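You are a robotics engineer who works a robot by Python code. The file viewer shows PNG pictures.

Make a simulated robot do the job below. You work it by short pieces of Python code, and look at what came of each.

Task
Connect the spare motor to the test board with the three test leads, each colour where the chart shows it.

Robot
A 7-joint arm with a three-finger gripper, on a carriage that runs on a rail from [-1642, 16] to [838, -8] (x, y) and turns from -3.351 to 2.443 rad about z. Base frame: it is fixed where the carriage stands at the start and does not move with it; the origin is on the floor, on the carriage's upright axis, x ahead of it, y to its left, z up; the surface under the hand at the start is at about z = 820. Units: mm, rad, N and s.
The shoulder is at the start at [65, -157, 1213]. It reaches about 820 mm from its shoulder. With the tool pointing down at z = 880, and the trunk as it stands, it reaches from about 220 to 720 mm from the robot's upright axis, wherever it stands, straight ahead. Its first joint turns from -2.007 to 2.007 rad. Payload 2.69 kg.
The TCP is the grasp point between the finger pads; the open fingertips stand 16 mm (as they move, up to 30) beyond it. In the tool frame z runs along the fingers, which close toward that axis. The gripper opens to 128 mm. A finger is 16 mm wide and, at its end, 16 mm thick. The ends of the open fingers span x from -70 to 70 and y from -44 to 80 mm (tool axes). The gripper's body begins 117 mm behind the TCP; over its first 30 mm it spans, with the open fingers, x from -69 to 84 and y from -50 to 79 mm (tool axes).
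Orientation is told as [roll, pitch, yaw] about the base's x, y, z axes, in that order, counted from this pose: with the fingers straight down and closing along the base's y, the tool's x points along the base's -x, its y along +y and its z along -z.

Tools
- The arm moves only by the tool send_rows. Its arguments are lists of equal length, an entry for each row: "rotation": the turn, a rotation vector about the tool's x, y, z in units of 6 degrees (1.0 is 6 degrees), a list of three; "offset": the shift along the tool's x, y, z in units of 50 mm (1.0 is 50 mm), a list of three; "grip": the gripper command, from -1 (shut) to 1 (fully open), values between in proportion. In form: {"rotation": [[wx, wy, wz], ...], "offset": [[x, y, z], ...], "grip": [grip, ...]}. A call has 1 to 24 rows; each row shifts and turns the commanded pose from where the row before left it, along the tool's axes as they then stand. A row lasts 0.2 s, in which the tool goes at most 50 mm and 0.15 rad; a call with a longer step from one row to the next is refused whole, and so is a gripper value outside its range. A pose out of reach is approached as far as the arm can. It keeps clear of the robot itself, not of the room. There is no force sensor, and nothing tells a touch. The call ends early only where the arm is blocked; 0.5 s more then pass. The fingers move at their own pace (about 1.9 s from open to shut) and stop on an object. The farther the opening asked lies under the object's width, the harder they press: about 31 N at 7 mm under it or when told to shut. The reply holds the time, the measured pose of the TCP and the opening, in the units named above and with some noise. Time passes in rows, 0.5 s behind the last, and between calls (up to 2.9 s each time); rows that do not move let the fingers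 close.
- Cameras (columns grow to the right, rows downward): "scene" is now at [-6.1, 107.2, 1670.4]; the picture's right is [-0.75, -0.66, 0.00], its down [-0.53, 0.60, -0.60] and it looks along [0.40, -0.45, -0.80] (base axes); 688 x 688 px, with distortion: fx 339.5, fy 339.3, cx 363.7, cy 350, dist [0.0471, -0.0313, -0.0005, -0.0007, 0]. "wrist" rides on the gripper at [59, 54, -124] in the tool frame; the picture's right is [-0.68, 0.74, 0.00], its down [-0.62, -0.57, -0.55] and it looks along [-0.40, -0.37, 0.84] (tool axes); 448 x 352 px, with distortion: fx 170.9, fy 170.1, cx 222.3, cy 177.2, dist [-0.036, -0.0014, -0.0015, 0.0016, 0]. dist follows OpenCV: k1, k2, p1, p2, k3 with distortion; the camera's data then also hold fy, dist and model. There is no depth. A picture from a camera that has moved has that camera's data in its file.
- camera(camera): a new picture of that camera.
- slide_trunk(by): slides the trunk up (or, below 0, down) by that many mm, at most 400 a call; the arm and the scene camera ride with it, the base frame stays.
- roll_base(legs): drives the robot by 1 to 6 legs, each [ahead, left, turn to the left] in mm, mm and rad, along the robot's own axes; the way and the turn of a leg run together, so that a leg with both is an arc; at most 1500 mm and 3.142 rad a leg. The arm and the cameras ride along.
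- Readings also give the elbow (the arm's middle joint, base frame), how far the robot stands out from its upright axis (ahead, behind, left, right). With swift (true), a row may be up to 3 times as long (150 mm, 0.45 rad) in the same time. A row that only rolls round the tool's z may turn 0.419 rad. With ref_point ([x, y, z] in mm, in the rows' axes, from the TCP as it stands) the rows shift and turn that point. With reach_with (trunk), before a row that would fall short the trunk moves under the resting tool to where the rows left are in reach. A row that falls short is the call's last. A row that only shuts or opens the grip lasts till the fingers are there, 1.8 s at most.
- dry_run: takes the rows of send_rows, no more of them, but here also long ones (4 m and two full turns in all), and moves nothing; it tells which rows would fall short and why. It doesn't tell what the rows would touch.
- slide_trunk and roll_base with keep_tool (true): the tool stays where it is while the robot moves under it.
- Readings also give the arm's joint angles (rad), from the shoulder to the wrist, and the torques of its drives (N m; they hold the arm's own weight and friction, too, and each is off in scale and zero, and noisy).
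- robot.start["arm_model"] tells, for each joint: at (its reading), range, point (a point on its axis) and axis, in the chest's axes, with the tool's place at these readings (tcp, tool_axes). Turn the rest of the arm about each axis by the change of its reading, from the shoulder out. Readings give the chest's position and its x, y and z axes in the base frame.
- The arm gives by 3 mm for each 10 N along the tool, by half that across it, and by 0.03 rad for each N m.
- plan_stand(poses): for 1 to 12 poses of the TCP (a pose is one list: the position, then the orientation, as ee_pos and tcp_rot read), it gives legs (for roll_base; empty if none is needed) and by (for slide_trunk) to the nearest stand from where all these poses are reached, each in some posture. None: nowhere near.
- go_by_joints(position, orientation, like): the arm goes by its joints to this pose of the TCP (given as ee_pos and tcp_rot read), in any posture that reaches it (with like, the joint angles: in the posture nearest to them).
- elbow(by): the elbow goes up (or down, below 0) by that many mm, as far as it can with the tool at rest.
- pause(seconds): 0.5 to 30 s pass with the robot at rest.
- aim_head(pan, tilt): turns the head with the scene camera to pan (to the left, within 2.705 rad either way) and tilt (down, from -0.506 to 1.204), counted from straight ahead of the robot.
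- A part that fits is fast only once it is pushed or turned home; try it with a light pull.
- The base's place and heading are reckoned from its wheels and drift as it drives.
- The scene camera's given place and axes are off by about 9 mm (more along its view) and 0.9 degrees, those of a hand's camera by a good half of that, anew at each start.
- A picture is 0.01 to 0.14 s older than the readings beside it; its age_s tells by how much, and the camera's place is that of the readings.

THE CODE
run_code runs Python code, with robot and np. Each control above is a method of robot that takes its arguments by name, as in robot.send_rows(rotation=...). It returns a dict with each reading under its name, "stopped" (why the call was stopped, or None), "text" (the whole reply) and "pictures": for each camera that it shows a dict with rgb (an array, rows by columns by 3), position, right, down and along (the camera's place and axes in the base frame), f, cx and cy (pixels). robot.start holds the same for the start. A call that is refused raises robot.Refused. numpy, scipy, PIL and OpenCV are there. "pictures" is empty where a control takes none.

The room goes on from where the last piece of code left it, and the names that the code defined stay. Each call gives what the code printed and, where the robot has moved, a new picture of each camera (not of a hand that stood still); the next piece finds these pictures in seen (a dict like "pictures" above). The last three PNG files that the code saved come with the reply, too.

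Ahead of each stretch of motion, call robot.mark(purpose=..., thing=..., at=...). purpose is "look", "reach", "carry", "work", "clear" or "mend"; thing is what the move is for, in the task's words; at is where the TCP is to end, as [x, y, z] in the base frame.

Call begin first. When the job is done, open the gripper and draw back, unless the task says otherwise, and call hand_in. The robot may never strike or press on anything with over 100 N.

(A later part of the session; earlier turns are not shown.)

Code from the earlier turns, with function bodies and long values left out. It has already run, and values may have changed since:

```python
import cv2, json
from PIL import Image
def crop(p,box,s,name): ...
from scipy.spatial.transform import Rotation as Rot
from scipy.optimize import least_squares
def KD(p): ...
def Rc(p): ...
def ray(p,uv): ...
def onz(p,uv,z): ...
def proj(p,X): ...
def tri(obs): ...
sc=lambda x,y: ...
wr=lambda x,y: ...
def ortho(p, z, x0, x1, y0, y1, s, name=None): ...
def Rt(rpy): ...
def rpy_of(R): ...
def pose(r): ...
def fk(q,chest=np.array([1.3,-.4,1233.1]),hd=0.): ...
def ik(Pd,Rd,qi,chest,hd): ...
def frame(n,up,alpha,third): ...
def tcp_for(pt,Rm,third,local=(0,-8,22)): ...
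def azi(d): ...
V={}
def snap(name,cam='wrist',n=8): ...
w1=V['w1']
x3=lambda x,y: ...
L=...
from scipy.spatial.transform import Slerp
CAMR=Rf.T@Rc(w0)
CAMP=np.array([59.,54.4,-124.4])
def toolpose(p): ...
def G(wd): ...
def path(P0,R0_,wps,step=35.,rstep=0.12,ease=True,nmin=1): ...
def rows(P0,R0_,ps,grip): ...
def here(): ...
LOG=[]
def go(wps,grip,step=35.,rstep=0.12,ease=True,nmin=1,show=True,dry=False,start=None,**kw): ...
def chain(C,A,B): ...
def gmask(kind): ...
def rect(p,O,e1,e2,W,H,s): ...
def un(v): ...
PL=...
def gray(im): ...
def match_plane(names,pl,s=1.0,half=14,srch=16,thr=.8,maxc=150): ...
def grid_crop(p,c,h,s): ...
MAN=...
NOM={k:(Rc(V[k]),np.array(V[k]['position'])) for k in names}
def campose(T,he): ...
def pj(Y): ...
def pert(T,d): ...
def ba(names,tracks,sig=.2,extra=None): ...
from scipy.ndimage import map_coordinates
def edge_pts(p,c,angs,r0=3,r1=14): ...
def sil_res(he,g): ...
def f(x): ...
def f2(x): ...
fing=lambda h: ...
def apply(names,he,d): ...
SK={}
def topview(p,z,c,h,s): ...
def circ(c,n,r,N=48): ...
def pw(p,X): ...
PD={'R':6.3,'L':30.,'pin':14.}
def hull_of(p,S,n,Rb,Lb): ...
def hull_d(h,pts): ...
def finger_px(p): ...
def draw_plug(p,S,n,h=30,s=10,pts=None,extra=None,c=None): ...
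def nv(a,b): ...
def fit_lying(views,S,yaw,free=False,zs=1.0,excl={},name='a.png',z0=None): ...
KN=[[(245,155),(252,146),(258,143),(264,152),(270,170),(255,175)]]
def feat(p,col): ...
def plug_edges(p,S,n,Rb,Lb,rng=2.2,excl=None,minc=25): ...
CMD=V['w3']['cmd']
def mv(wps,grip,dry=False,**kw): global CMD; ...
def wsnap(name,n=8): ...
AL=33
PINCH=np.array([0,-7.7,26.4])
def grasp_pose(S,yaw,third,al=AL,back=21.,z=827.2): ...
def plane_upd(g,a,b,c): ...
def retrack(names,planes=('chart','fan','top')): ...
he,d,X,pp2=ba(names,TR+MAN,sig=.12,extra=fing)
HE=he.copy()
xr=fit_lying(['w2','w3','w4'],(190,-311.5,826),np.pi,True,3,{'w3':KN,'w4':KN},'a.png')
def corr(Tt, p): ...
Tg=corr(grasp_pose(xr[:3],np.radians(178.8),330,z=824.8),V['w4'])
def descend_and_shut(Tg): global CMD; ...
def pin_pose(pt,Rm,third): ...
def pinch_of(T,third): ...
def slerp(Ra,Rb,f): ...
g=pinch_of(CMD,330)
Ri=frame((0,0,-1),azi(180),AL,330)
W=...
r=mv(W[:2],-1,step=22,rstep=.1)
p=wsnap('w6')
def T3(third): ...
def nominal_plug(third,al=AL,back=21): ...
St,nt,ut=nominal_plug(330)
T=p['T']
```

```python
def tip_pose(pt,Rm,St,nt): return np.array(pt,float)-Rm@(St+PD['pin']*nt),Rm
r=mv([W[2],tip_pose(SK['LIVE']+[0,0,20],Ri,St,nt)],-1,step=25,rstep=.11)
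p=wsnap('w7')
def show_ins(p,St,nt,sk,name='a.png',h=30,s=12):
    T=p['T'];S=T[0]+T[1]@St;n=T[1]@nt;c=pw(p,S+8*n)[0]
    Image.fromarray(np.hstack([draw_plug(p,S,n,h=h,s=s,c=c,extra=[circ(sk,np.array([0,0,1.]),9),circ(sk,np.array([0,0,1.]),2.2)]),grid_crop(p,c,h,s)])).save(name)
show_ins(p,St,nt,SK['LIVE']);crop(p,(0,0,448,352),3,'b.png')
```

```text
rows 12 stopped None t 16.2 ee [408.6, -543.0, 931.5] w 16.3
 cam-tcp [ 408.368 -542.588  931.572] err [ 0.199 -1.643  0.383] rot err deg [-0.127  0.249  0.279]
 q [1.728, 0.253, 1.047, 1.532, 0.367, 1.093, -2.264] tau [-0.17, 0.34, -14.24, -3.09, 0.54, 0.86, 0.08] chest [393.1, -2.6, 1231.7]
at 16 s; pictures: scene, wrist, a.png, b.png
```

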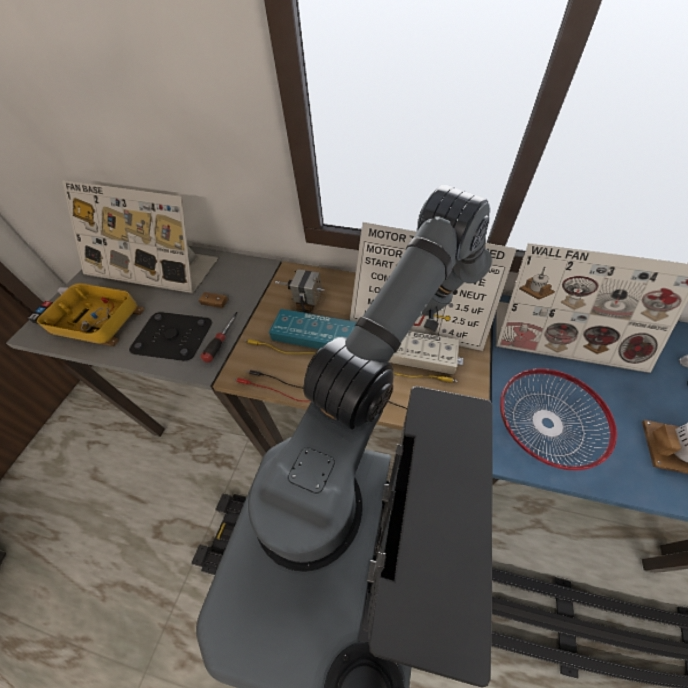

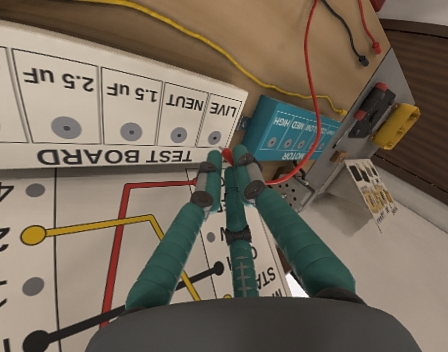

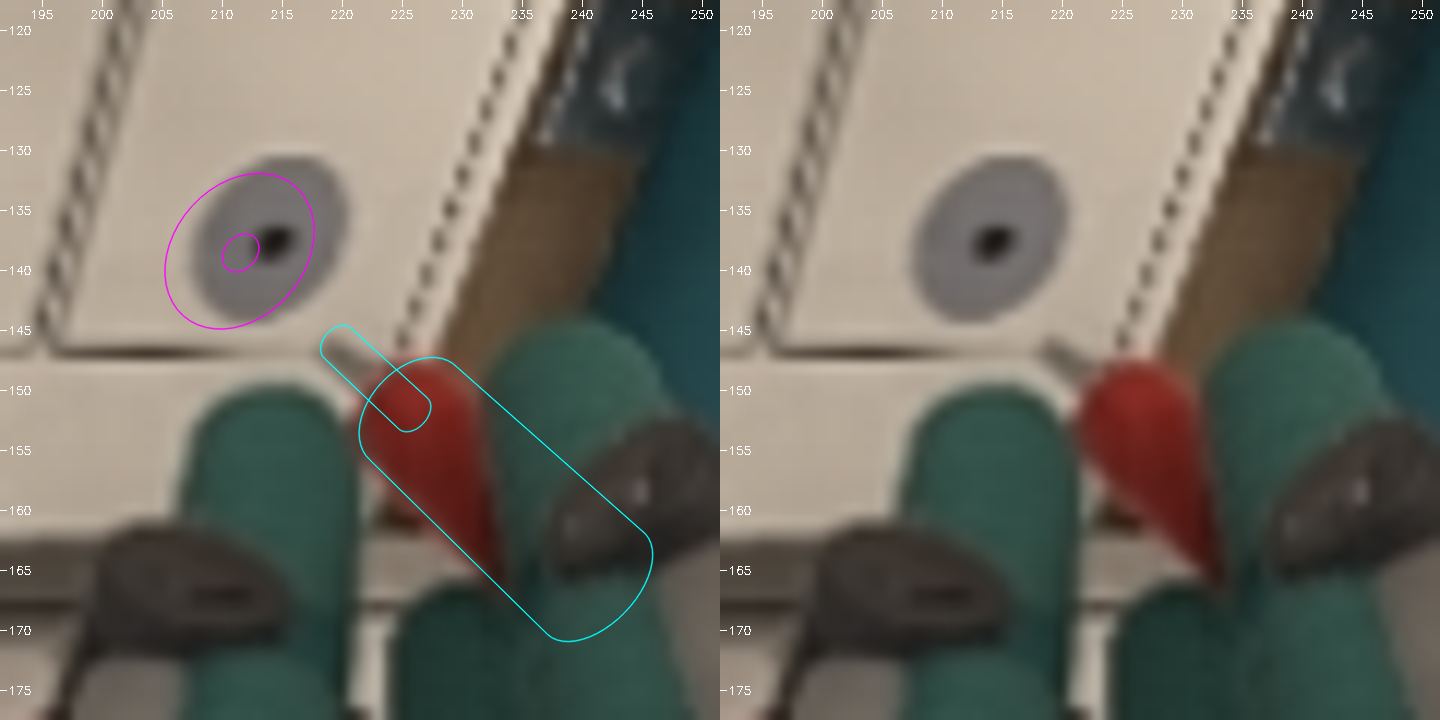

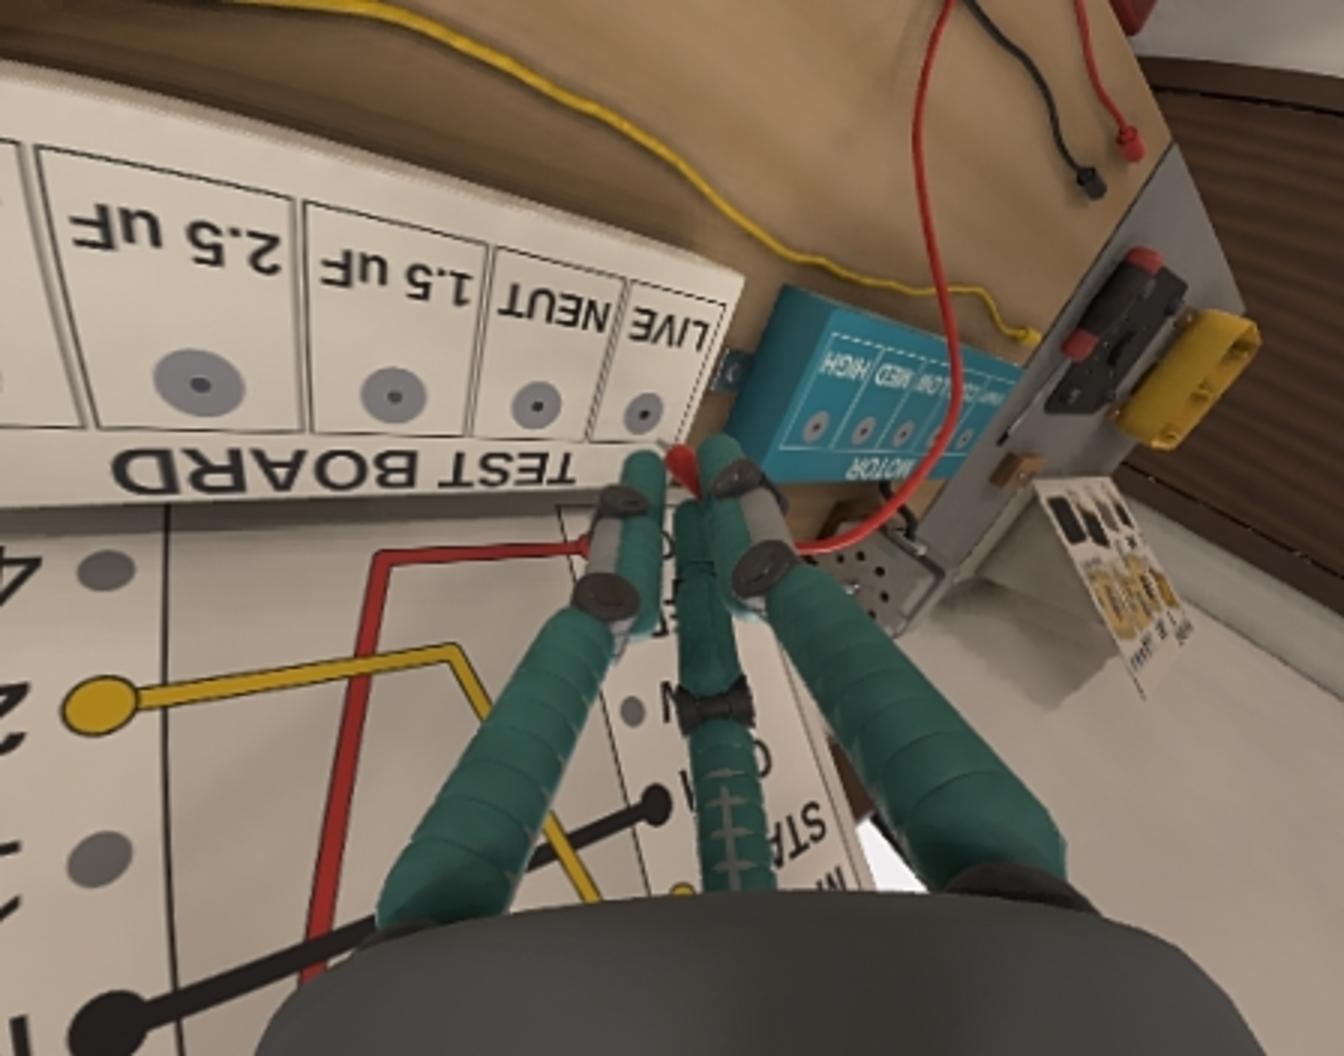

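```python
def gmask(kind):
    m=np.full((352*3,448*3),255,np.uint8)
    polys=[[(240,1056),(280,940),(430,900),(750,875),(1000,880),(1200,950),(1290,1056)]]
    if kind=='c': polys+=[[(365,930),(400,840),(565,600),(590,480),(625,445),(690,430),(745,430),(800,530),(1075,820),(1085,920),(930,890),(760,620),(745,640),(785,900),(690,900),(672,700),(640,640),(520,920)]]
    else: polys+=[[(345,950),(380,840),(520,560),(565,470),(610,425),(660,440),(645,620),(590,660),(510,930)],[(660,490),(730,490),(795,900),(690,900)],[(690,410),(750,400),(820,450),(850,530),(1100,820),(1110,930),(920,900),(780,610),(740,600)]]
    for pl in polys: cv2.fillPoly(m,[np.array(pl,np.int32)],0)
    m=cv2.resize(m,(448,352),interpolation=cv2.INTER_AREA);m[:2]=0;m[-2:]=0;m[:,:2]=0;m[:,-2:]=0
    return (m>250).astype(np.uint8)
for k in('w5','w6','w7'): V[k]['mask']=gmask('c')
def find_socket(p,sk,motor,rs=9.3,srch=6):
    c=np.array(sk,float);F=(p['f32'][...,0]*1.0 if not motor else -(p['f32'][...,0]-.5*p['f32'][...,1]))
    if 'mask' in p:
        u=pw(p,c)[0]
        if not(3<u[0]<444 and 3<u[1]<348) or ((c-p['position'])@p['along'])<20: return None
    an=np.radians(np.arange(0,360,7.5));E=np.c_[np.cos(an),np.sin(an),0*an]
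    def samp(X):
        u=pw(p,X.reshape(-1,3));v=map_coordinates(F,[u[:,1],u[:,0]],order=1).reshape(X.shape[:-1])
        m=map_coordinates(p['mask'],[u[:,1],u[:,0]],order=0).reshape(X.shape[:-1]);return v,m
    best=(-1e9,c)
    for dx in np.arange(-srch,srch+.1,1):
        for dy in np.arange(-srch,srch+.1,1):
            v,m=samp(c+[dx,dy,0]+E[:,None]*np.array([rs-2,rs+2])[None,:,None]);ok=m.all(1)
            if ok.sum()>14:
                sc_=np.mean(np.clip((v[:,1]-v[:,0])[ok],-10,45))
                if sc_>best[0]: best=(sc_,c+[dx,dy,0])
    if best[0]<8: return None
    c=best[1];t=np.arange(rs-3.5,rs+3.6,.1)
    for it in range(3):
        v,m=samp(c+E[:,None]*t[None,:,None]);lo=np.median(v[:,:8].mean(1)[m.all(1)]) if m.all(1).any() else 0;hi=np.median(v[:,-8:].mean(1)[m.all(1)]) if m.all(1).any() else 0;pts=[]
        for e,vv,mm in zip(E,v,m):
            a,b=vv[:8].mean(),vv[-8:].mean()
            if not mm.all() or abs(a-lo)>.35*(hi-lo) or abs(b-hi)>.35*(hi-lo): continue
            al=(vv-a)/(b-a);k=np.where((al[:-1]<.5)&(al[1:]>=.5))[0]
            if len(k)==1: k=k[0];pts.append(c[:2]+e[:2]*(t[k]+.1*(.5-al[k])/(al[k+1]-al[k])))
        if len(pts)<16: return None
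        pts=np.array(pts);s=least_squares(lambda x:np.r_[(np.linalg.norm(pts-x[:2],axis=1)-x[2])/.3,(x[2]-rs)/.25],np.r_[c[:2],rs],loss='soft_l1');c[:2]=s.x[:2]
    return pw(p,c)[0],c,s.x[2],len(pts)
SOBS={k:{} for k in SK}
def sock_obs(v,show=True,skip=()):
    for i,k in enumerate(SK):
        if k in skip: continue
        o=find_socket(V[v],SK[k],i>4)
        if o and np.linalg.norm(SK[k]-V[v]['position'])/(V[v]['position'][2]-SK[k][2])<3.2:
            SOBS[k][v]=o[0]
            if show: print(v,k,o[0].round(2),(o[1]-SK[k])[:2].round(2),round(o[2],2),o[3])
for v in('w0','w1','w2','w3','w6','w7'): sock_obs(v)
```

```text
w0 4 [226.72 187.16] [-0.37  0.69] 9.26 48
w0 2.5 [237.07 196.55] [0.19 0.47] 9.2 48
w0 1.5 [246.6  205.26] [ 0.76 -0.11] 9.17 37
w0 NEUT [255.48 212.76] [-0.68  0.76] 9.1 44
w0 LIVE [263.81 220.13] [-0.7   1.09] 8.99 46
w0 HIGH [281.46 235.99] [-1.31  0.18] 9.07 37
w0 MED [287.94 241.98] [0.32 0.94] 9.52 46
w0 LOW [293.99 247.19] [-0.88  1.38] 9.45 41
w0 COM [299.81 252.32] [0.38 0.36] 9.32 35
w0 START [304.89 256.94] [-1.18  0.24] 9.46 24
w1 4 [104.94  77.93] [0.35 0.53] 9.46 48
w1 2.5 [124.63  95.59] [0.39 0.61] 9.5 48
w1 1.5 [142.83 111.89] [0.13 0.48] 9.39 43
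w1 NEUT [159.72 126.95] [0.03 0.19] 9.25 45
w1 LIVE [175.28 140.89] [-0.28  0.12] 9.47 46
w1 HIGH [208.58 170.38] [-0.06 -0.3 ] 9.26 48
w1 MED [220.32 180.92] [0.42 0.86] 9.34 44
w1 LOW [231.14 190.56] [0.   0.57] 9.3 48
w1 COM [241.3  199.47] [ 0.34 -0.43] 9.2 48
w1 START [250.56 207.64] [-0.31 -0.17] 9.4 35
w2 4 [179.87 166.73] [0.31 0.39] 9.5 24
w2 HIGH [286.51 266.45] [ 0.81 -0.01] 9.39 28
w3 4 [200.95 261.2 ] [0.29 0.56] 9.34 46
w3 2.5 [215.98 285.45] [0.6  0.72] 9.26 45
w6 2.5 [223.95 242.23] [ 2.08 -0.71] 9.0 23
w6 NEUT [273.53 272.08] [ 2.98 -0.96] 9.51 47
w6 LIVE [300.19 287.85] [ 2.85 -0.86] 9.24 20
w7 2.5 [ 66.38 127.69] [3.83 2.65] 9.6 48
w7 1.5 [131.07 131.7 ] [3.66 2.34] 9.55 48
w7 NEUT [178.57 134.95] [3.67 1.77] 9.58 48
w7 LIVE [214.17 137.55] [3.54 1.55] 9.64 47
w7 HIGH [271.58 141.74] [4.65 0.54] 9.37 48
w7 MED [287.42 143.04] [5.32 1.66] 9.43 48
w7 LOW [300.68 144.14] [5.97 1.15] 9.49 48
w7 START [321.17 145.6 ] [6.63 0.21] 9.4 39
at 16 s; pictures: none, as the robot has not moved
```

```python
def prior_from(k,ee=None,rot=None):
    p=V[k];c=p['cmd'];g=p.get('given',None)
    if g is None: g=(NOM[k][1]-NOM[k][0]@CAMR.T@CAMP,NOM[k][0]@CAMR.T)
    Ps=[c[0],g[0]];wt=[.6,1];Rs=[c[1],g[1]]
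    if ee is not None: Ps.append(np.array(ee));wt.append(1);Rs.append(Rt(rot))
    p['prior']=(np.average(Ps,0,wt),Rot.from_matrix(Rs).mean(wt).as_matrix())
V['w0']['prior']=V['w0']['cmd'];V['w1']['prior']=V['w1']['cmd']
for k,l in zip(('w2','w3','w4','w6','w7'),LOG): prior_from(k,l[0],l[1]);print(k,V[k]['prior'][0]-V[k]['cmd'][0],1000*Rot.from_matrix(V[k]['prior'][1]@V[k]['cmd'][1].T).as_rotvec())
def ba(names,tracks,sig=.12,extra=None,show=True):
    nv_=len(names);oi=[];ov=[];uv=[];wt=[]
    tracks=[(g,{k:u for k,u in t.items() if k in names}) for g,t in tracks];tracks=[x for x in tracks if len(x[1])>1]
    for i,(g,t) in enumerate(tracks):
        for k,u in t.items(): oi.append(i);ov.append(names.index(k));uv.append(u);wt.append(1/(.5 if g=='m' else .08 if g=='sock' else sig))
    oi,ov,uv,wt=map(np.array,(oi,ov,uv,wt));X0=np.array([tri([(V[k],u) for k,u in t.items()])[0] for g,t in tracks])
    grp={g:np.array([i for i,(h,_) in enumerate(tracks) if h==g or(g=='top' and h=='sock')],int) for g in('chart','fan','top')}
    n0=6+6*nv_+7
    def f(x):
        he=x[:6];d=x[6:6+6*nv_].reshape(nv_,6);pp=x[6+6*nv_:n0];X=x[n0:].reshape(-1,3);Y=np.zeros((len(oi),3));pr=[]
        for j,k in enumerate(names):
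            c,Rm=campose(pert(V[k]['prior'],d[j]),he);Y[ov==j]=(X[oi[ov==j]]-c)@Rm
            pr.append(d[j]/(np.array([5,5,1,1.5,1.5,6]) if k=='w0' else np.array([.8,.8,.8,2.5,2.5,2.5])))
        e=(pj(Y)-uv)*wt[:,None];nn=np.linalg.norm(e,axis=1);e=e/np.sqrt(np.sqrt(1+(nn/1.5)**2))[:,None]
        pe=[]
        for g,(a,b,c) in(('chart',pp[:3]),('fan',pp[3:6])):
            O,u1,u2=PL[g][:3];Z=X[grp[g]]-O;pe.append(Z@np.cross(u1,u2)-a-b*(Z@u1)/200-c*(Z@u2)/200)
        pe.append(X[grp['top'],2]-pp[6]);pe=np.concatenate(pe)/.3;pe=pe/(1+(pe/2)**2)**.25
        return np.r_[e.ravel(),pe,np.ravel(pr),he/np.array([5,5,7,9,9,9]),extra(he) if extra else []]
    x=np.r_[HE,np.zeros(6*nv_+6),PL['top'][0][2],X0.ravel()]
    for it in range(22):
        r0=f(x);J=np.zeros((len(r0),len(x)))
        for i in range(n0): y=x.copy();y[i]+=1e-3;J[:,i]=(f(y)-r0)/1e-3
        own=np.r_[np.repeat(oi,2),grp['chart'],grp['fan'],grp['top']].astype(int)
        for c in range(3):
            y=x.copy();y[n0+c::3]+=1e-3;dd=(f(y)-r0)/1e-3;J[np.arange(len(own)),n0+3*own+c]=dd[:len(own)]
        A=J.T@J+1e-6*np.eye(len(x));x=x-np.linalg.solve(A,J.T@r0)*.6
    r0=f(x);sd=np.sqrt(np.diag(np.linalg.inv(A)))
    print('he',x[:6],'sd',sd[:6],'rms',np.sqrt(np.mean(r0[:2*len(oi)]**2)),'top z',x[n0-1],sd[n0-1],'planes',x[n0-7:n0-1])
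    d=x[6:6+6*nv_].reshape(nv_,6)
    for j,k in enumerate(names):
        T=pert(V[k]['prior'],d[j]);setT(V[k],T,x[:6])
        if show: print(' ',k,d[j],'vs cmd',T[0]-V[k]['cmd'][0])
    return x[:6],tracks,x[n0:].reshape(-1,3),x[n0-7:n0]
def setT(p,T,he=None):
    c,Rm=campose(T,HE if he is None else he);p['T']=T;p['position']=c;p['right'],p['down'],p['along']=Rm.T
def full_ba(names):
    global HE,PL,MAP
    TR=retrack(names)
    HE,tk,X,pp=ba(names,TR+MAN+[('sock',SOBS[k]) for k in SK],extra=fing)
    for k,x in zip(SK,X[-10:]): SK[k]=np.r_[x[:2],pp[6]]
    for g,(a,b,c) in(('chart',pp[:3]),('fan',pp[3:6])):
        O,u1,u2,W_,H_=PL[g];nn=np.cross(u1,u2);v1=un(u1+nn*b/200);v2=u2+nn*c/200;v2=un(v2-v1*(v2@v1));PL[g]=(O+a*nn,v1,v2,W_,H_)
    PL['top'][0][2]=pp[6];print(X[-14:])
names=['w0','w1','w2','w3','w4','w6','w7']
for k in('w6','w7'): setT(V[k],V[k]['prior'])
full_ba(names);full_ba(names)
show_ins(V['w7'],St,nt,SK['LIVE'])
```

```text
w2 [-0.348 -0.097  0.58 ] [-2.654  0.324  2.191]
w3 [-0.07  -0.008  0.584] [-1.264  1.314  0.125]
w4 [-1.644 -0.981  1.947] [-1.043  0.737 -1.039]
w6 [-1.905 -0.718 -0.52 ] [ 0.67   3.601 -0.827]
w7 [ 0.242 -1.422  0.267] [-1.491  3.127  3.426]
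chart 58 {'w0': 54, 'w1': 38, 'w2': 47, 'w3': 3, 'w4': 2, 'w6': 2, 'w7': 8}
fan 138 {'w0': 46, 'w1': 1, 'w2': 94, 'w3': 121, 'w4': 116, 'w6': 108, 'w7': 0}
top 54 {'w0': 38, 'w1': 52, 'w2': 4, 'w3': 8, 'w4': 2, 'w6': 3, 'w7': 41}
he [  7.457  -2.606 -12.642  -3.982  -2.625   3.291] sd [0.531 0.43  0.675 1.464 1.217 1.109] rms 0.41220183813384625 top z 861.9035235593444 0.8383957500768247 planes [-1.376 -0.013  0.106 -0.521 -0.432  0.083]
  w0 [ 2.282  1.438 -0.197 -0.101 -0.164  0.413] vs cmd [ 2.282  1.438 -0.197]
  w1 [ 0.651 -0.074  0.083  0.834  1.042 -0.044] vs cmd [ 0.651 -0.074  0.083]
  w2 [ 1.026  0.577 -0.412  0.63   1.343 -0.349] vs cmd [0.677 0.48  0.168]
  w3 [-0.523 -0.655  0.041  0.427 -0.402  0.408] vs cmd [-0.593 -0.662  0.625]
  w4 [-0.204 -0.109  0.258 -0.003 -0.049  0.178] vs cmd [-1.848 -1.09   2.206]
  w6 [ 0.201  0.193  0.138 -0.149 -0.696 -0.706] vs cmd [-1.704 -0.524 -0.382]
  w7 [-0.821  0.357  0.402 -0.643  0.492  1.013] vs cmd [-0.579 -1.065  0.669]
[[ 180.632 -310.041  830.407]
 [ 157.667 -340.728  831.434]
 [ 205.939 -451.366  828.428]
 [ 122.662 -286.526  823.843]
 [ 240.528 -537.558  861.801]
 [ 288.418 -538.147  861.812]
 [ 336.025 -538.533  862.016]
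 [ 383.747 -539.061  861.869]
 [ 431.461 -539.618  861.858]
 [ 548.826 -540.663  861.739]
 [ 596.419 -541.312  861.831]
 [ 643.959 -541.752  861.977]
 [ 691.831 -542.076  861.972]
 [ 738.865 -542.389  861.926]]
chart 58 {'w0': 53, 'w1': 42, 'w2': 42, 'w3': 2, 'w4': 1, 'w6': 1, 'w7': 12}
fan 132 {'w0': 44, 'w1': 1, 'w2': 91, 'w3': 118, 'w4': 114, 'w6': 101, 'w7': 0}
top 56 {'w0': 39, 'w1': 55, 'w2': 3, 'w3': 8, 'w4': 2, 'w6': 3, 'w7': 44}
he [  7.477  -2.619 -12.679  -4.102  -2.766   3.353] sd [0.532 0.43  0.675 1.462 1.218 1.111] rms 0.43091194007020894 top z 861.9694223747413 0.839377278779263 planes [ 0.013  0.077 -0.034  0.049 -0.025 -0.077]
  w0 [ 2.216  1.368 -0.163  0.101 -0.213  0.517] vs cmd [ 2.216  1.368 -0.163]
  w1 [ 0.612 -0.047  0.133  0.674  0.96   0.038] vs cmd [ 0.612 -0.047  0.133]
  w2 [ 0.997  0.575 -0.489  0.328  1.403 -0.327] vs cmd [0.649 0.477 0.091]
  w3 [-0.535 -0.649  0.04   0.349 -0.421  0.404] vs cmd [-0.605 -0.657  0.625]
  w4 [-0.172 -0.119  0.262 -0.012 -0.015  0.099] vs cmd [-1.817 -1.101  2.209]
  w6 [ 0.234  0.186  0.094 -0.346 -0.655 -0.74 ] vs cmd [-1.67  -0.531 -0.426]
  w7 [-0.787  0.344  0.437 -0.359  0.544  0.965] vs cmd [-0.544 -1.078  0.704]
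[[ 180.674 -310.056  830.407]
 [ 157.706 -340.735  831.433]
 [ 205.966 -451.361  828.461]
 [ 122.692 -286.542  823.812]
 [ 240.547 -537.542  861.856]
 [ 288.436 -538.122  861.875]
 [ 336.043 -538.514  862.078]
 [ 383.766 -539.046  861.943]
 [ 431.478 -539.609  861.936]
 [ 548.871 -540.668  861.805]
 [ 596.471 -541.32   861.902]
 [ 644.026 -541.767  862.049]
 [ 691.913 -542.091  862.042]
 [ 738.967 -542.41   861.998]]
at 16 s; pictures: a.png
```

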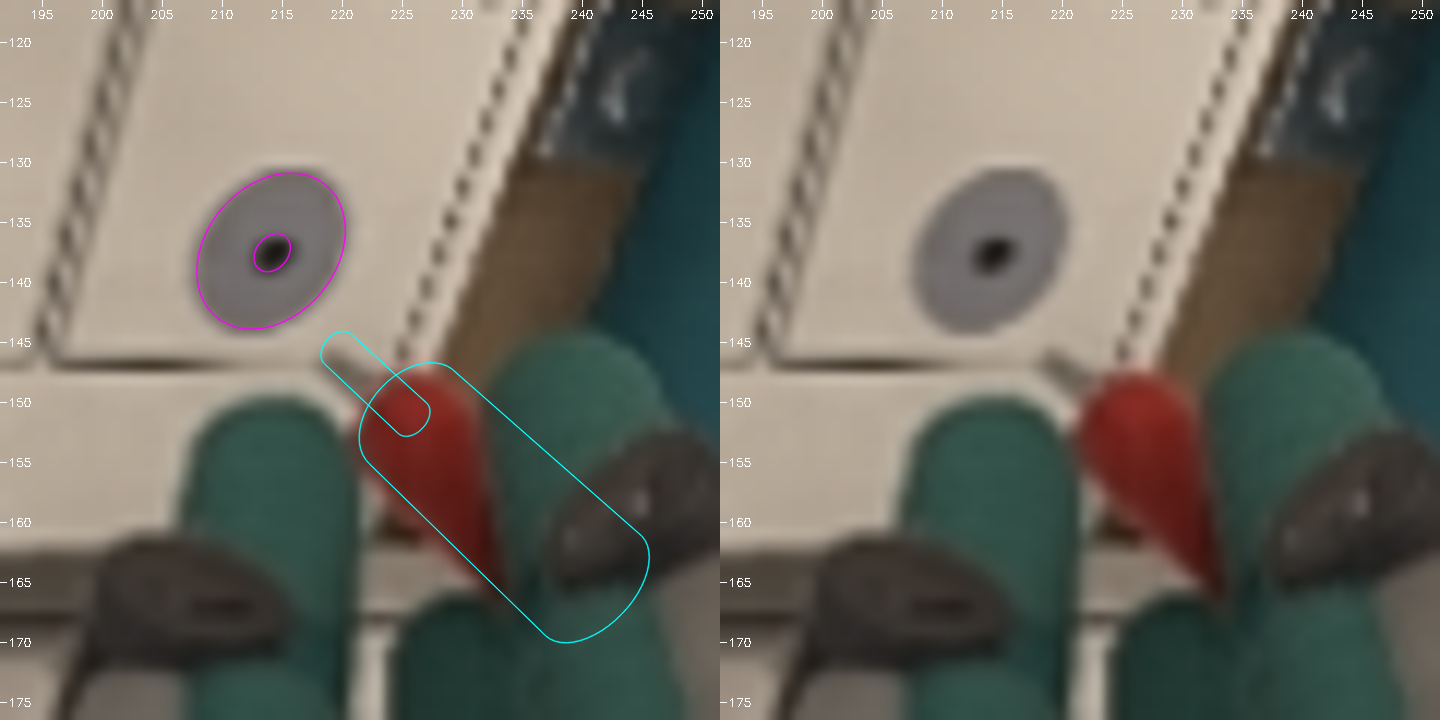

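```python
prior_from('w5',[228.4,-312.0,848.2],[*rpy_of(V['w5']['given'][1])]);setT(V['w5'],V['w5']['prior'])
names=['w0','w1','w2','w3','w4','w5','w6','w7'];full_ba(names)
COL='k';xk=fit_lying(['w2','w3','w4','w6'],(167,-342,828),np.pi,False,5,{},None,z0=828)
COL='r';xr=fit_lying(['w2','w3','w4'],(190,-311.,828),np.pi,False,5,{'w3':KN,'w4':KN},None,z0=828)
T=V['w5']['T'];print('lying plug in third frame',T3(330).T@T[1].T@(xr[:3]-T[0]),T3(330).T@T[1].T@nv(*xr[3:5]),'nominal',T3(330).T@St,T3(330).T@nt)
print('pinch world',pinch_of(T,330))
def fit_held(v,third,S0,n0,tip=None,excl=None,sy=.02,sp=.15,show=True):
    """plug in the tool frame: passes through the pinch plane x3=0; returns St,nt"""
    p=V[v];T=p['T'];M=T3(third);S3=M.T@S0;n3=M.T@n0;x=np.r_[S3,np.arcsin(n3[0]),np.arctan2(n3[1],n3[2])];x0=x.copy()
    def get(x):
        n=np.array([np.sin(x[3]),np.cos(x[3])*np.sin(x[4]),np.cos(x[3])*np.cos(x[4])]);return M@x[:3],M@n,n
    for it in range(5):
        S,n,_=get(x);E=plug_edges(p,T[0]+T[1]@S,T[1]@n,PD['R'],PD['L'],excl=excl,rng=2.6 if it<2 else 2.)
        def f(x):
            S,n,n3=get(x);Sw,nw=T[0]+T[1]@S,T[1]@n;b=(x[:3]-PINCH)@n3;c=x[:3]-b*n3-PINCH
            r=[hull_d(hull_of(p,Sw,nw,PD['R']-.1,PD['L'])[1],E)/.3,[c[0]/.2,(x[3]-x0[3])/sy,(x[4]-x0[4])/sp,(x[1]-x0[1])/4,(x[2]-x0[2])/4]]
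            if tip is not None: r.append((pw(p,Sw+(PD['pin']-1.5)*nw)[0]-tip)/.2)
            return np.concatenate(r)
        s=least_squares(f,x,loss='soft_l1',x_scale=[1,1,1,.03,.03]);x=s.x
    S,n,n3=get(x);b=(x[:3]-PINCH)@n3
    print(v,'S3',x[:3],'yaw,alpha',np.degrees(x[3:]),'back',round(b,1),'off',x[:3]-b*n3-PINCH,'tip3',x[:3]+PD['pin']*n3,'n',len(E),'sd',np.sqrt(np.diag(np.linalg.inv(s.jac.T@s.jac))))
    if show: p['img']=draw_plug(p,T[0]+T[1]@S,T[1]@n,h=20,s=12,pts=E,c=pw(p,T[0]+T[1]@S)[0])
    return S,n
for v in('w5','w6','w7'): S_,n_=fit_held(v,330,St,nt)
Image.fromarray(np.hstack([V[v]['img'] for v in('w5','w6','w7')])).save('a.png')
```

```text
chart 56 {'w0': 51, 'w1': 42, 'w2': 41, 'w3': 1, 'w4': 1, 'w5': 1, 'w6': 1, 'w7': 12}
fan 133 {'w0': 44, 'w1': 1, 'w2': 91, 'w3': 119, 'w4': 114, 'w5': 124, 'w6': 101, 'w7': 0}
top 56 {'w0': 39, 'w1': 55, 'w2': 3, 'w3': 8, 'w4': 2, 'w5': 0, 'w6': 3, 'w7': 44}
he [  7.498  -2.57  -12.443  -3.954  -2.737   3.419] sd [0.524 0.414 0.627 1.365 1.201 1.085] rms 0.4253295226373587 top z 861.2288907395185 0.7511771880404772 planes [ 0.708 -0.06   0.04   0.996 -0.101  0.008]
  w0 [ 1.709  1.309 -0.116  0.131 -0.313  0.855] vs cmd [ 1.709  1.309 -0.116]
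  w1 [ 0.694 -0.022  0.217  0.736  0.875  0.322] vs cmd [ 0.694 -0.022  0.217]
  w2 [ 1.087  0.613 -0.577  0.567  1.186  0.018] vs cmd [0.739 0.515 0.003]
  w3 [-0.406 -0.548 -0.346  0.489 -0.616  0.658] vs cmd [-0.476 -0.556  0.238]
  w4 [-0.045  0.003 -0.183  0.213 -0.232  0.365] vs cmd [-1.69  -0.978  1.764]
  w5 [-0.222 -0.112  1.385 -1.609  1.485 -1.404] vs cmd [-0.437 -1.068  3.38 ]
  w6 [ 0.218  0.226 -0.12  -0.159 -0.92  -0.367] vs cmd [-1.686 -0.492 -0.64 ]
  w7 [-0.933  0.159  0.151 -0.408  0.452  1.253] vs cmd [-0.69  -1.263  0.418]
[[ 180.369 -310.047  829.601]
 [ 157.382 -340.778  830.63 ]
 [ 205.757 -451.553  827.658]
 [ 122.268 -286.52   822.97 ]
 [ 240.414 -537.847  861.111]
 [ 288.376 -538.414  861.129]
 [ 336.054 -538.796  861.339]
 [ 383.847 -539.319  861.207]
 [ 431.634 -539.875  861.198]
 [ 549.201 -540.914  861.066]
 [ 596.874 -541.556  861.162]
 [ 644.505 -541.998  861.309]
 [ 692.465 -542.308  861.303]
 [ 739.594 -542.622  861.256]]
S [ 166.841 -342.499  826.768] yaw/pitch [178.97   -0.337] R,L [ 6.038 29.436] n [40, 32, 30, 46] rms px 0.23099999999999998
S [ 190.205 -310.656  826.646] yaw/pitch [178.17   -1.071] R,L [ 6.075 29.5  ] n [40, 26, 15] rms px 0.159
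lying plug in third frame [-0.59   1.792 43.692] [-0.006  0.518  0.855] nominal [-0.     2.06  45.101] [-0.     0.545  0.839]
pinch world [ 209.871 -311.761  827.857]
w5 S3 [ 0.11   2.083 42.282] yaw,alpha [ 0.261 31.344] back 18.7 off [ 0.025  0.08  -0.049] tip3 [ 0.174  9.365 54.239] n 20 sd [0.412 0.313 0.916 0.02  0.041]
w6 S3 [ 0.28   2.347 42.216] yaw,alpha [ 0.711 33.823] back 18.7 off [ 0.047 -0.38   0.254] tip3 [ 0.454 10.139 53.846] n 19 sd [0.486 0.381 1.052 0.023 0.051]
w7 S3 [ 0.35   2.576 42.561] yaw,alpha [ 0.903 38.376] back 19.1 off [ 0.05  -1.551  1.227] tip3 [ 0.571 11.266 53.535] n 15 sd [0.549 0.545 1.24  0.026 0.07 ]
at 16 s; pictures: a.png
```

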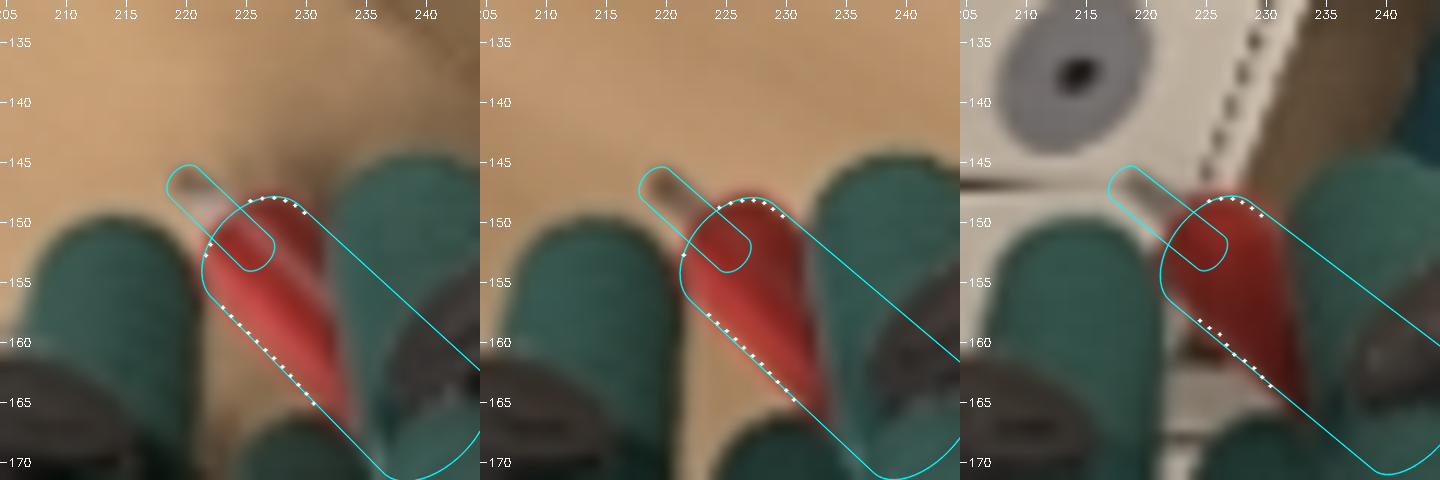

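```python
M=T3(330);St=M@np.array([0,2.0,43.2]);nt=M@np.array([0,np.sin(np.radians(33)),np.cos(np.radians(33))])
p=V['w7'];T=p['T'];print(pw(p,T[0]+T[1]@(St+12.5*nt)),'tip now',T[0]+T[1]@(St+14*nt)-SK['LIVE'],T[1]@nt)
# map of fixed points for localising later views
def localise(v,skip=(),planes=('chart','top'),refs=None,ee=None,show=True):
    p=V[v];l=LOG[-1];prior_from(v,*( (l[0],l[1]) if ee is None else ee));setT(p,p['prior'])
    for rep in range(2):
        Xs=[];us=[];ws=[]
        for i,k in enumerate(SK):
            if k in skip or np.linalg.norm(SK[k]-p['position'])/(p['position'][2]-SK[k][2])>3.2: continue
            o=find_socket(p,SK[k],i>4,rs=9.45,srch=5 if rep==0 else 1)
            if o: Xs.append(SK[k]);us.append(o[0]);ws.append(1/.07*min(1,o[3]/45)**2);SOBS[k][v]=o[0]
        ns=len(Xs)
        for g in planes:
            O,a,b=PL[g][:3];nn=np.cross(a,b)
            for ref in (refs or REFS)[g]:
                for t in match_plane([ref,v],PL[g],srch=6,thr=.88):
                    o,d=ray(V[ref],t[ref]);Xs.append(o+d*((O-o)@nn)/(d@nn));us.append(t[v]);ws.append(1/.35)
        Xs,us,ws=np.array(Xs),np.array(us),np.array(ws)
        def f(d):
            c,Rm=campose(pert(p['prior'],d),HE);return np.r_[((pj((Xs-c)@Rm)-us)*ws[:,None]).ravel(),d/np.array([.9,.9,.9,2.5,2.5,2.5])]
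        s=least_squares(f,np.zeros(6),loss='soft_l1');setT(p,pert(p['prior'],s.x))
    e=np.linalg.norm(pw(p,Xs)-us,axis=1)
    if show: print(v,'sockets',ns,'pts',len(Xs)-ns,'res',e[:ns].round(2),np.median(e[ns:]).round(2) if len(e)>ns else None,'d',s.x.round(2),'vs cmd',(p['T'][0]-p['cmd'][0]).round(2))
REFS={'chart':['w1','w7'],'top':['w1','w7'],'fan':['w3']}
def tip_err(v,sk):
    T=V[v]['T'];print('tip - socket',T[0]+T[1]@(St+PD['pin']*nt)-sk,'axis',T[1]@nt)
def upright(Rm,nt):
    n=Rm@nt;ax=np.cross(n,[0,0,-1]);return Rot.from_rotvec(ax).as_matrix()@Rm
Tt=corr(tip_pose(SK['LIVE']+[0,0,4],upright(V['w7']['T'][1],nt),St,nt),V['w7'])
r=mv([Tt],-1,step=7)
p=wsnap('w8');p['mask']=gmask('c');localise('w8');tip_err('w8',SK['LIVE']);show_ins(p,St,nt,SK['LIVE'],h=20,s=18)
```

```text
[[220.316 146.901]] tip now [-2.489 -2.329 18.98 ] [-0.004 -0.002 -1.   ]
rows 4 stopped None t 17.5 ee [410.1, -539.3, 916.0] w 16.3
 cam-tcp [ 410.027 -540.651  914.503] err [-0.447 -1.936 -1.627] rot err deg [-0.027  0.121  0.15 ]
 q [1.724, 0.26, 1.087, 1.527, 0.393, 1.07, -2.288] tau [0.31, -0.31, -14.2, -3.46, 0.4, 1.04, 0.12] chest [392.9, -2.7, 1231.7]
w8 sockets 8 pts 102 res [0.09 0.1  0.06 0.09 0.14 0.06 0.03 0.17] 0.13 d [-1.07  0.21  1.62  0.43 -1.34  1.55] vs cmd [-1.38 -0.76  0.94]
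tip - socket [-0.504  0.572  4.604] axis [ 0.004  0.002 -1.   ]
at 17 s; pictures: scene, wrist, a.png
```

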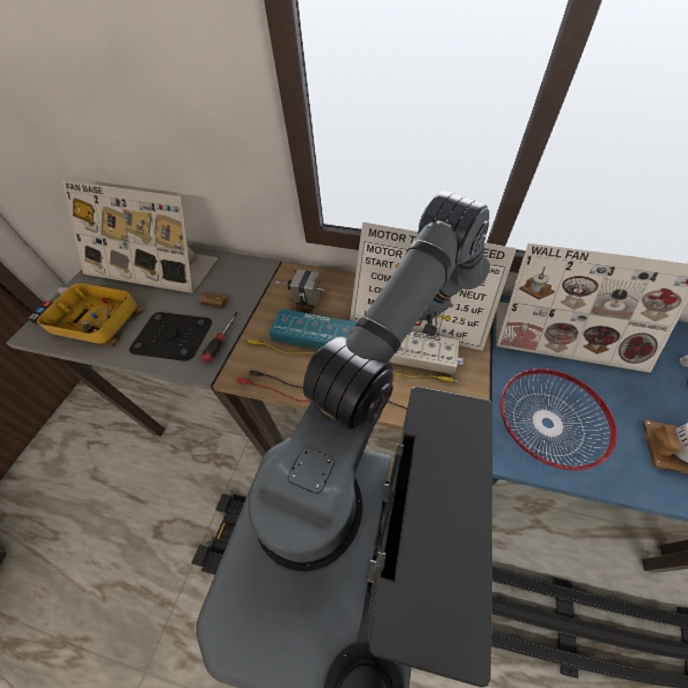

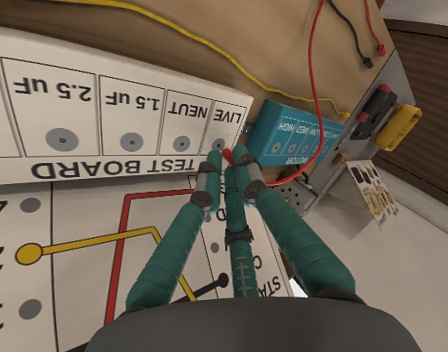

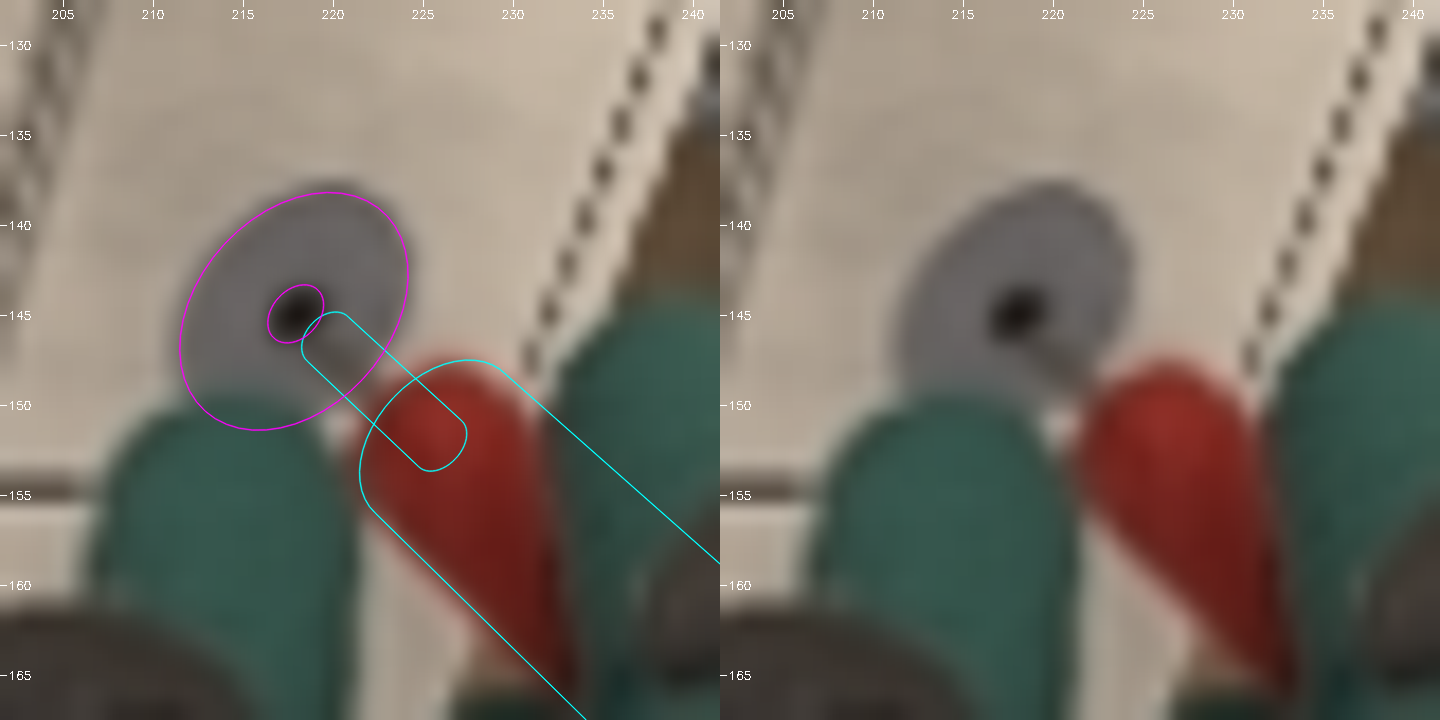

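```python
def line(offs,grip=-1,rots=None):
    """rows at world offsets from the present command"""
    global CMD
    ps=[(CMD[0]+np.array(o,float),CMD[1]) for o in offs]
    g=grip if hasattr(grip,'__len__') else [grip]*len(ps)
    r=robot.send_rows(**rows(*CMD,ps,g));CMD=ps[-1]
    Pm,Rm=here();LOG.append((r['ee_pos'],r['tcp_rot'],Pm,Rm,r['joint angles'],r['joint torques'],r['gripper_width']))
    print('stopped',r['stopped'],'t',r['clock'],'ee-cmd',np.array(r['ee_pos'])-CMD[0],'cam-cmd',Pm-CMD[0],'w',r['gripper_width'],'tau',r['joint torques'])
    return r
def look(v,sk,h=20,s=18,**kw):
    p=wsnap(v);p['mask']=gmask('c');localise(v,**kw);tip_err(v,SK[sk]);show_ins(p,St,nt,SK[sk],h=h,s=s);return p
robot.mark(purpose='work',thing='press the red plug into the LIVE socket',at=(CMD[0]+[1,0,-19]).tolist())
r=line([(.9,-.4,-2),(.9,-.4,-4.5),(.9,-.4,-6.8),(.9,-.4,-9)])
p=look('w9','LIVE')
```

```text
stopped None t 18.6 ee-cmd [-2.074 -0.786 -0.23 ] cam-cmd [-1.28  -1.241  0.252] w 16.3 tau [-0.25, -0.46, -13.84, -3.69, 0.74, 0.4, 0.1]
w9 sockets 6 pts 97 res [0.09 0.09 0.07 0.16 0.06 0.13] 0.13 d [-0.42  0.24  1.03  1.86 -1.46  2.91] vs cmd [-1.71 -0.54  1.04]
tip - socket [ 0.169  0.566 -4.251] axis [ 0.006  0.004 -1.   ]
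at 19 s; pictures: scene, wrist, a.png
```

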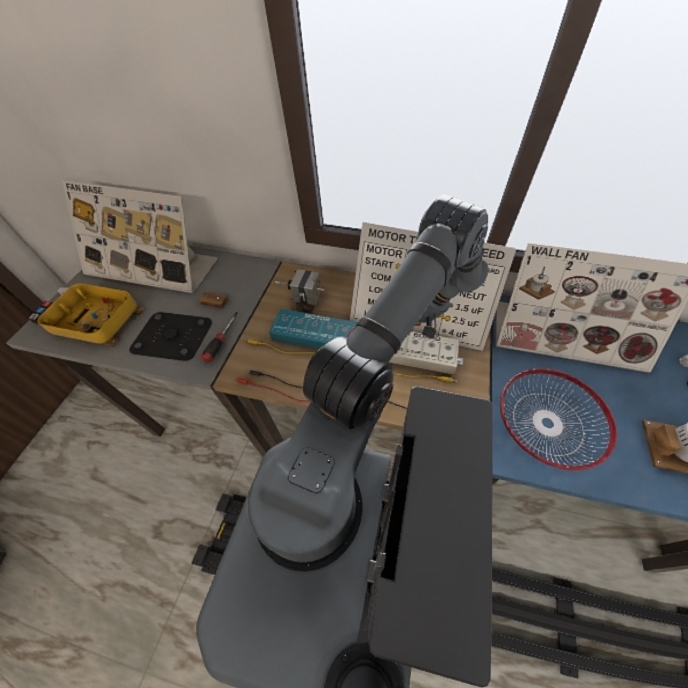

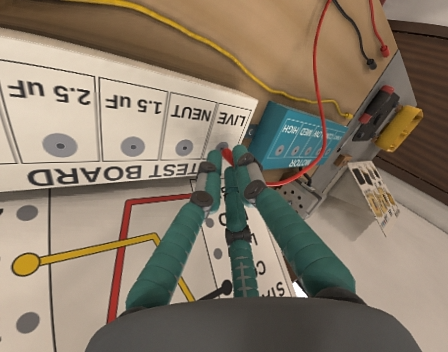

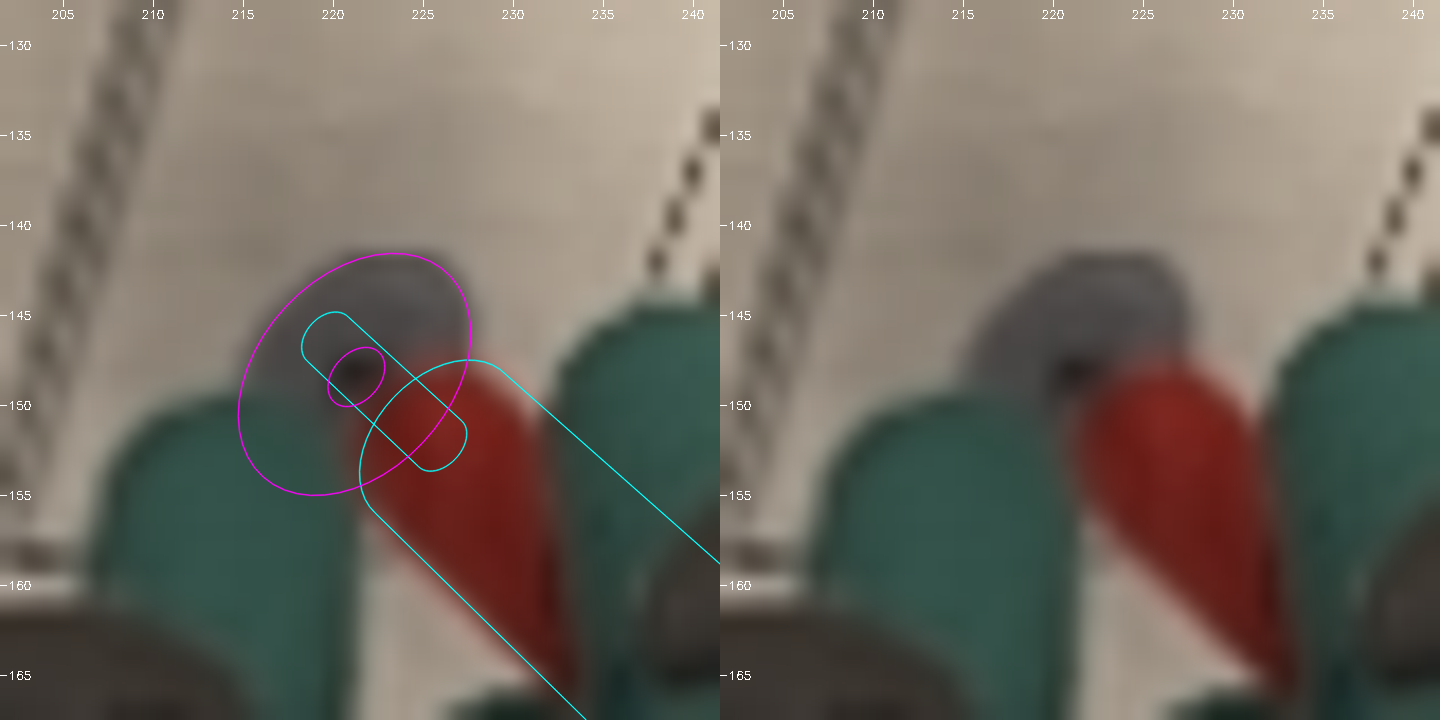

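```python
r=line([(0,-.1,-3.5),(0,-.2,-7),(0,-.2,-10),(0,-.2,-12.5)])
p=look('w10','LIVE');S_,n_=fit_held('w10',330,St,nt)
```

```text
stopped None t 19.6 ee-cmd [-1.974 -0.286  4.37 ] cam-cmd [-0.936 -1.835  3.513] w 16.3 tau [-0.67, -1.46, -10.28, -2.73, 0.07, -0.6, 0.08]
w10 sockets 6 pts 89 res [0.04 0.08 0.06 0.17 0.08 0.04] 0.13 d [-0.83  0.78  1.95  1.64 -3.01  2.31] vs cmd [-1.94 -0.04  4.98]
tip - socket [  0.244   0.619 -12.675] axis [ 0.012  0.    -1.   ]
w10 S3 [ 0.318  2.556 43.075] yaw,alpha [ 0.805 36.649] back 19.5 off [ 0.044 -1.384  1.029] tip3 [ 0.515 10.911 54.306] n 17 sd [0.52  0.497 1.152 0.024 0.063]
at 20 s; pictures: scene, wrist, a.png
```

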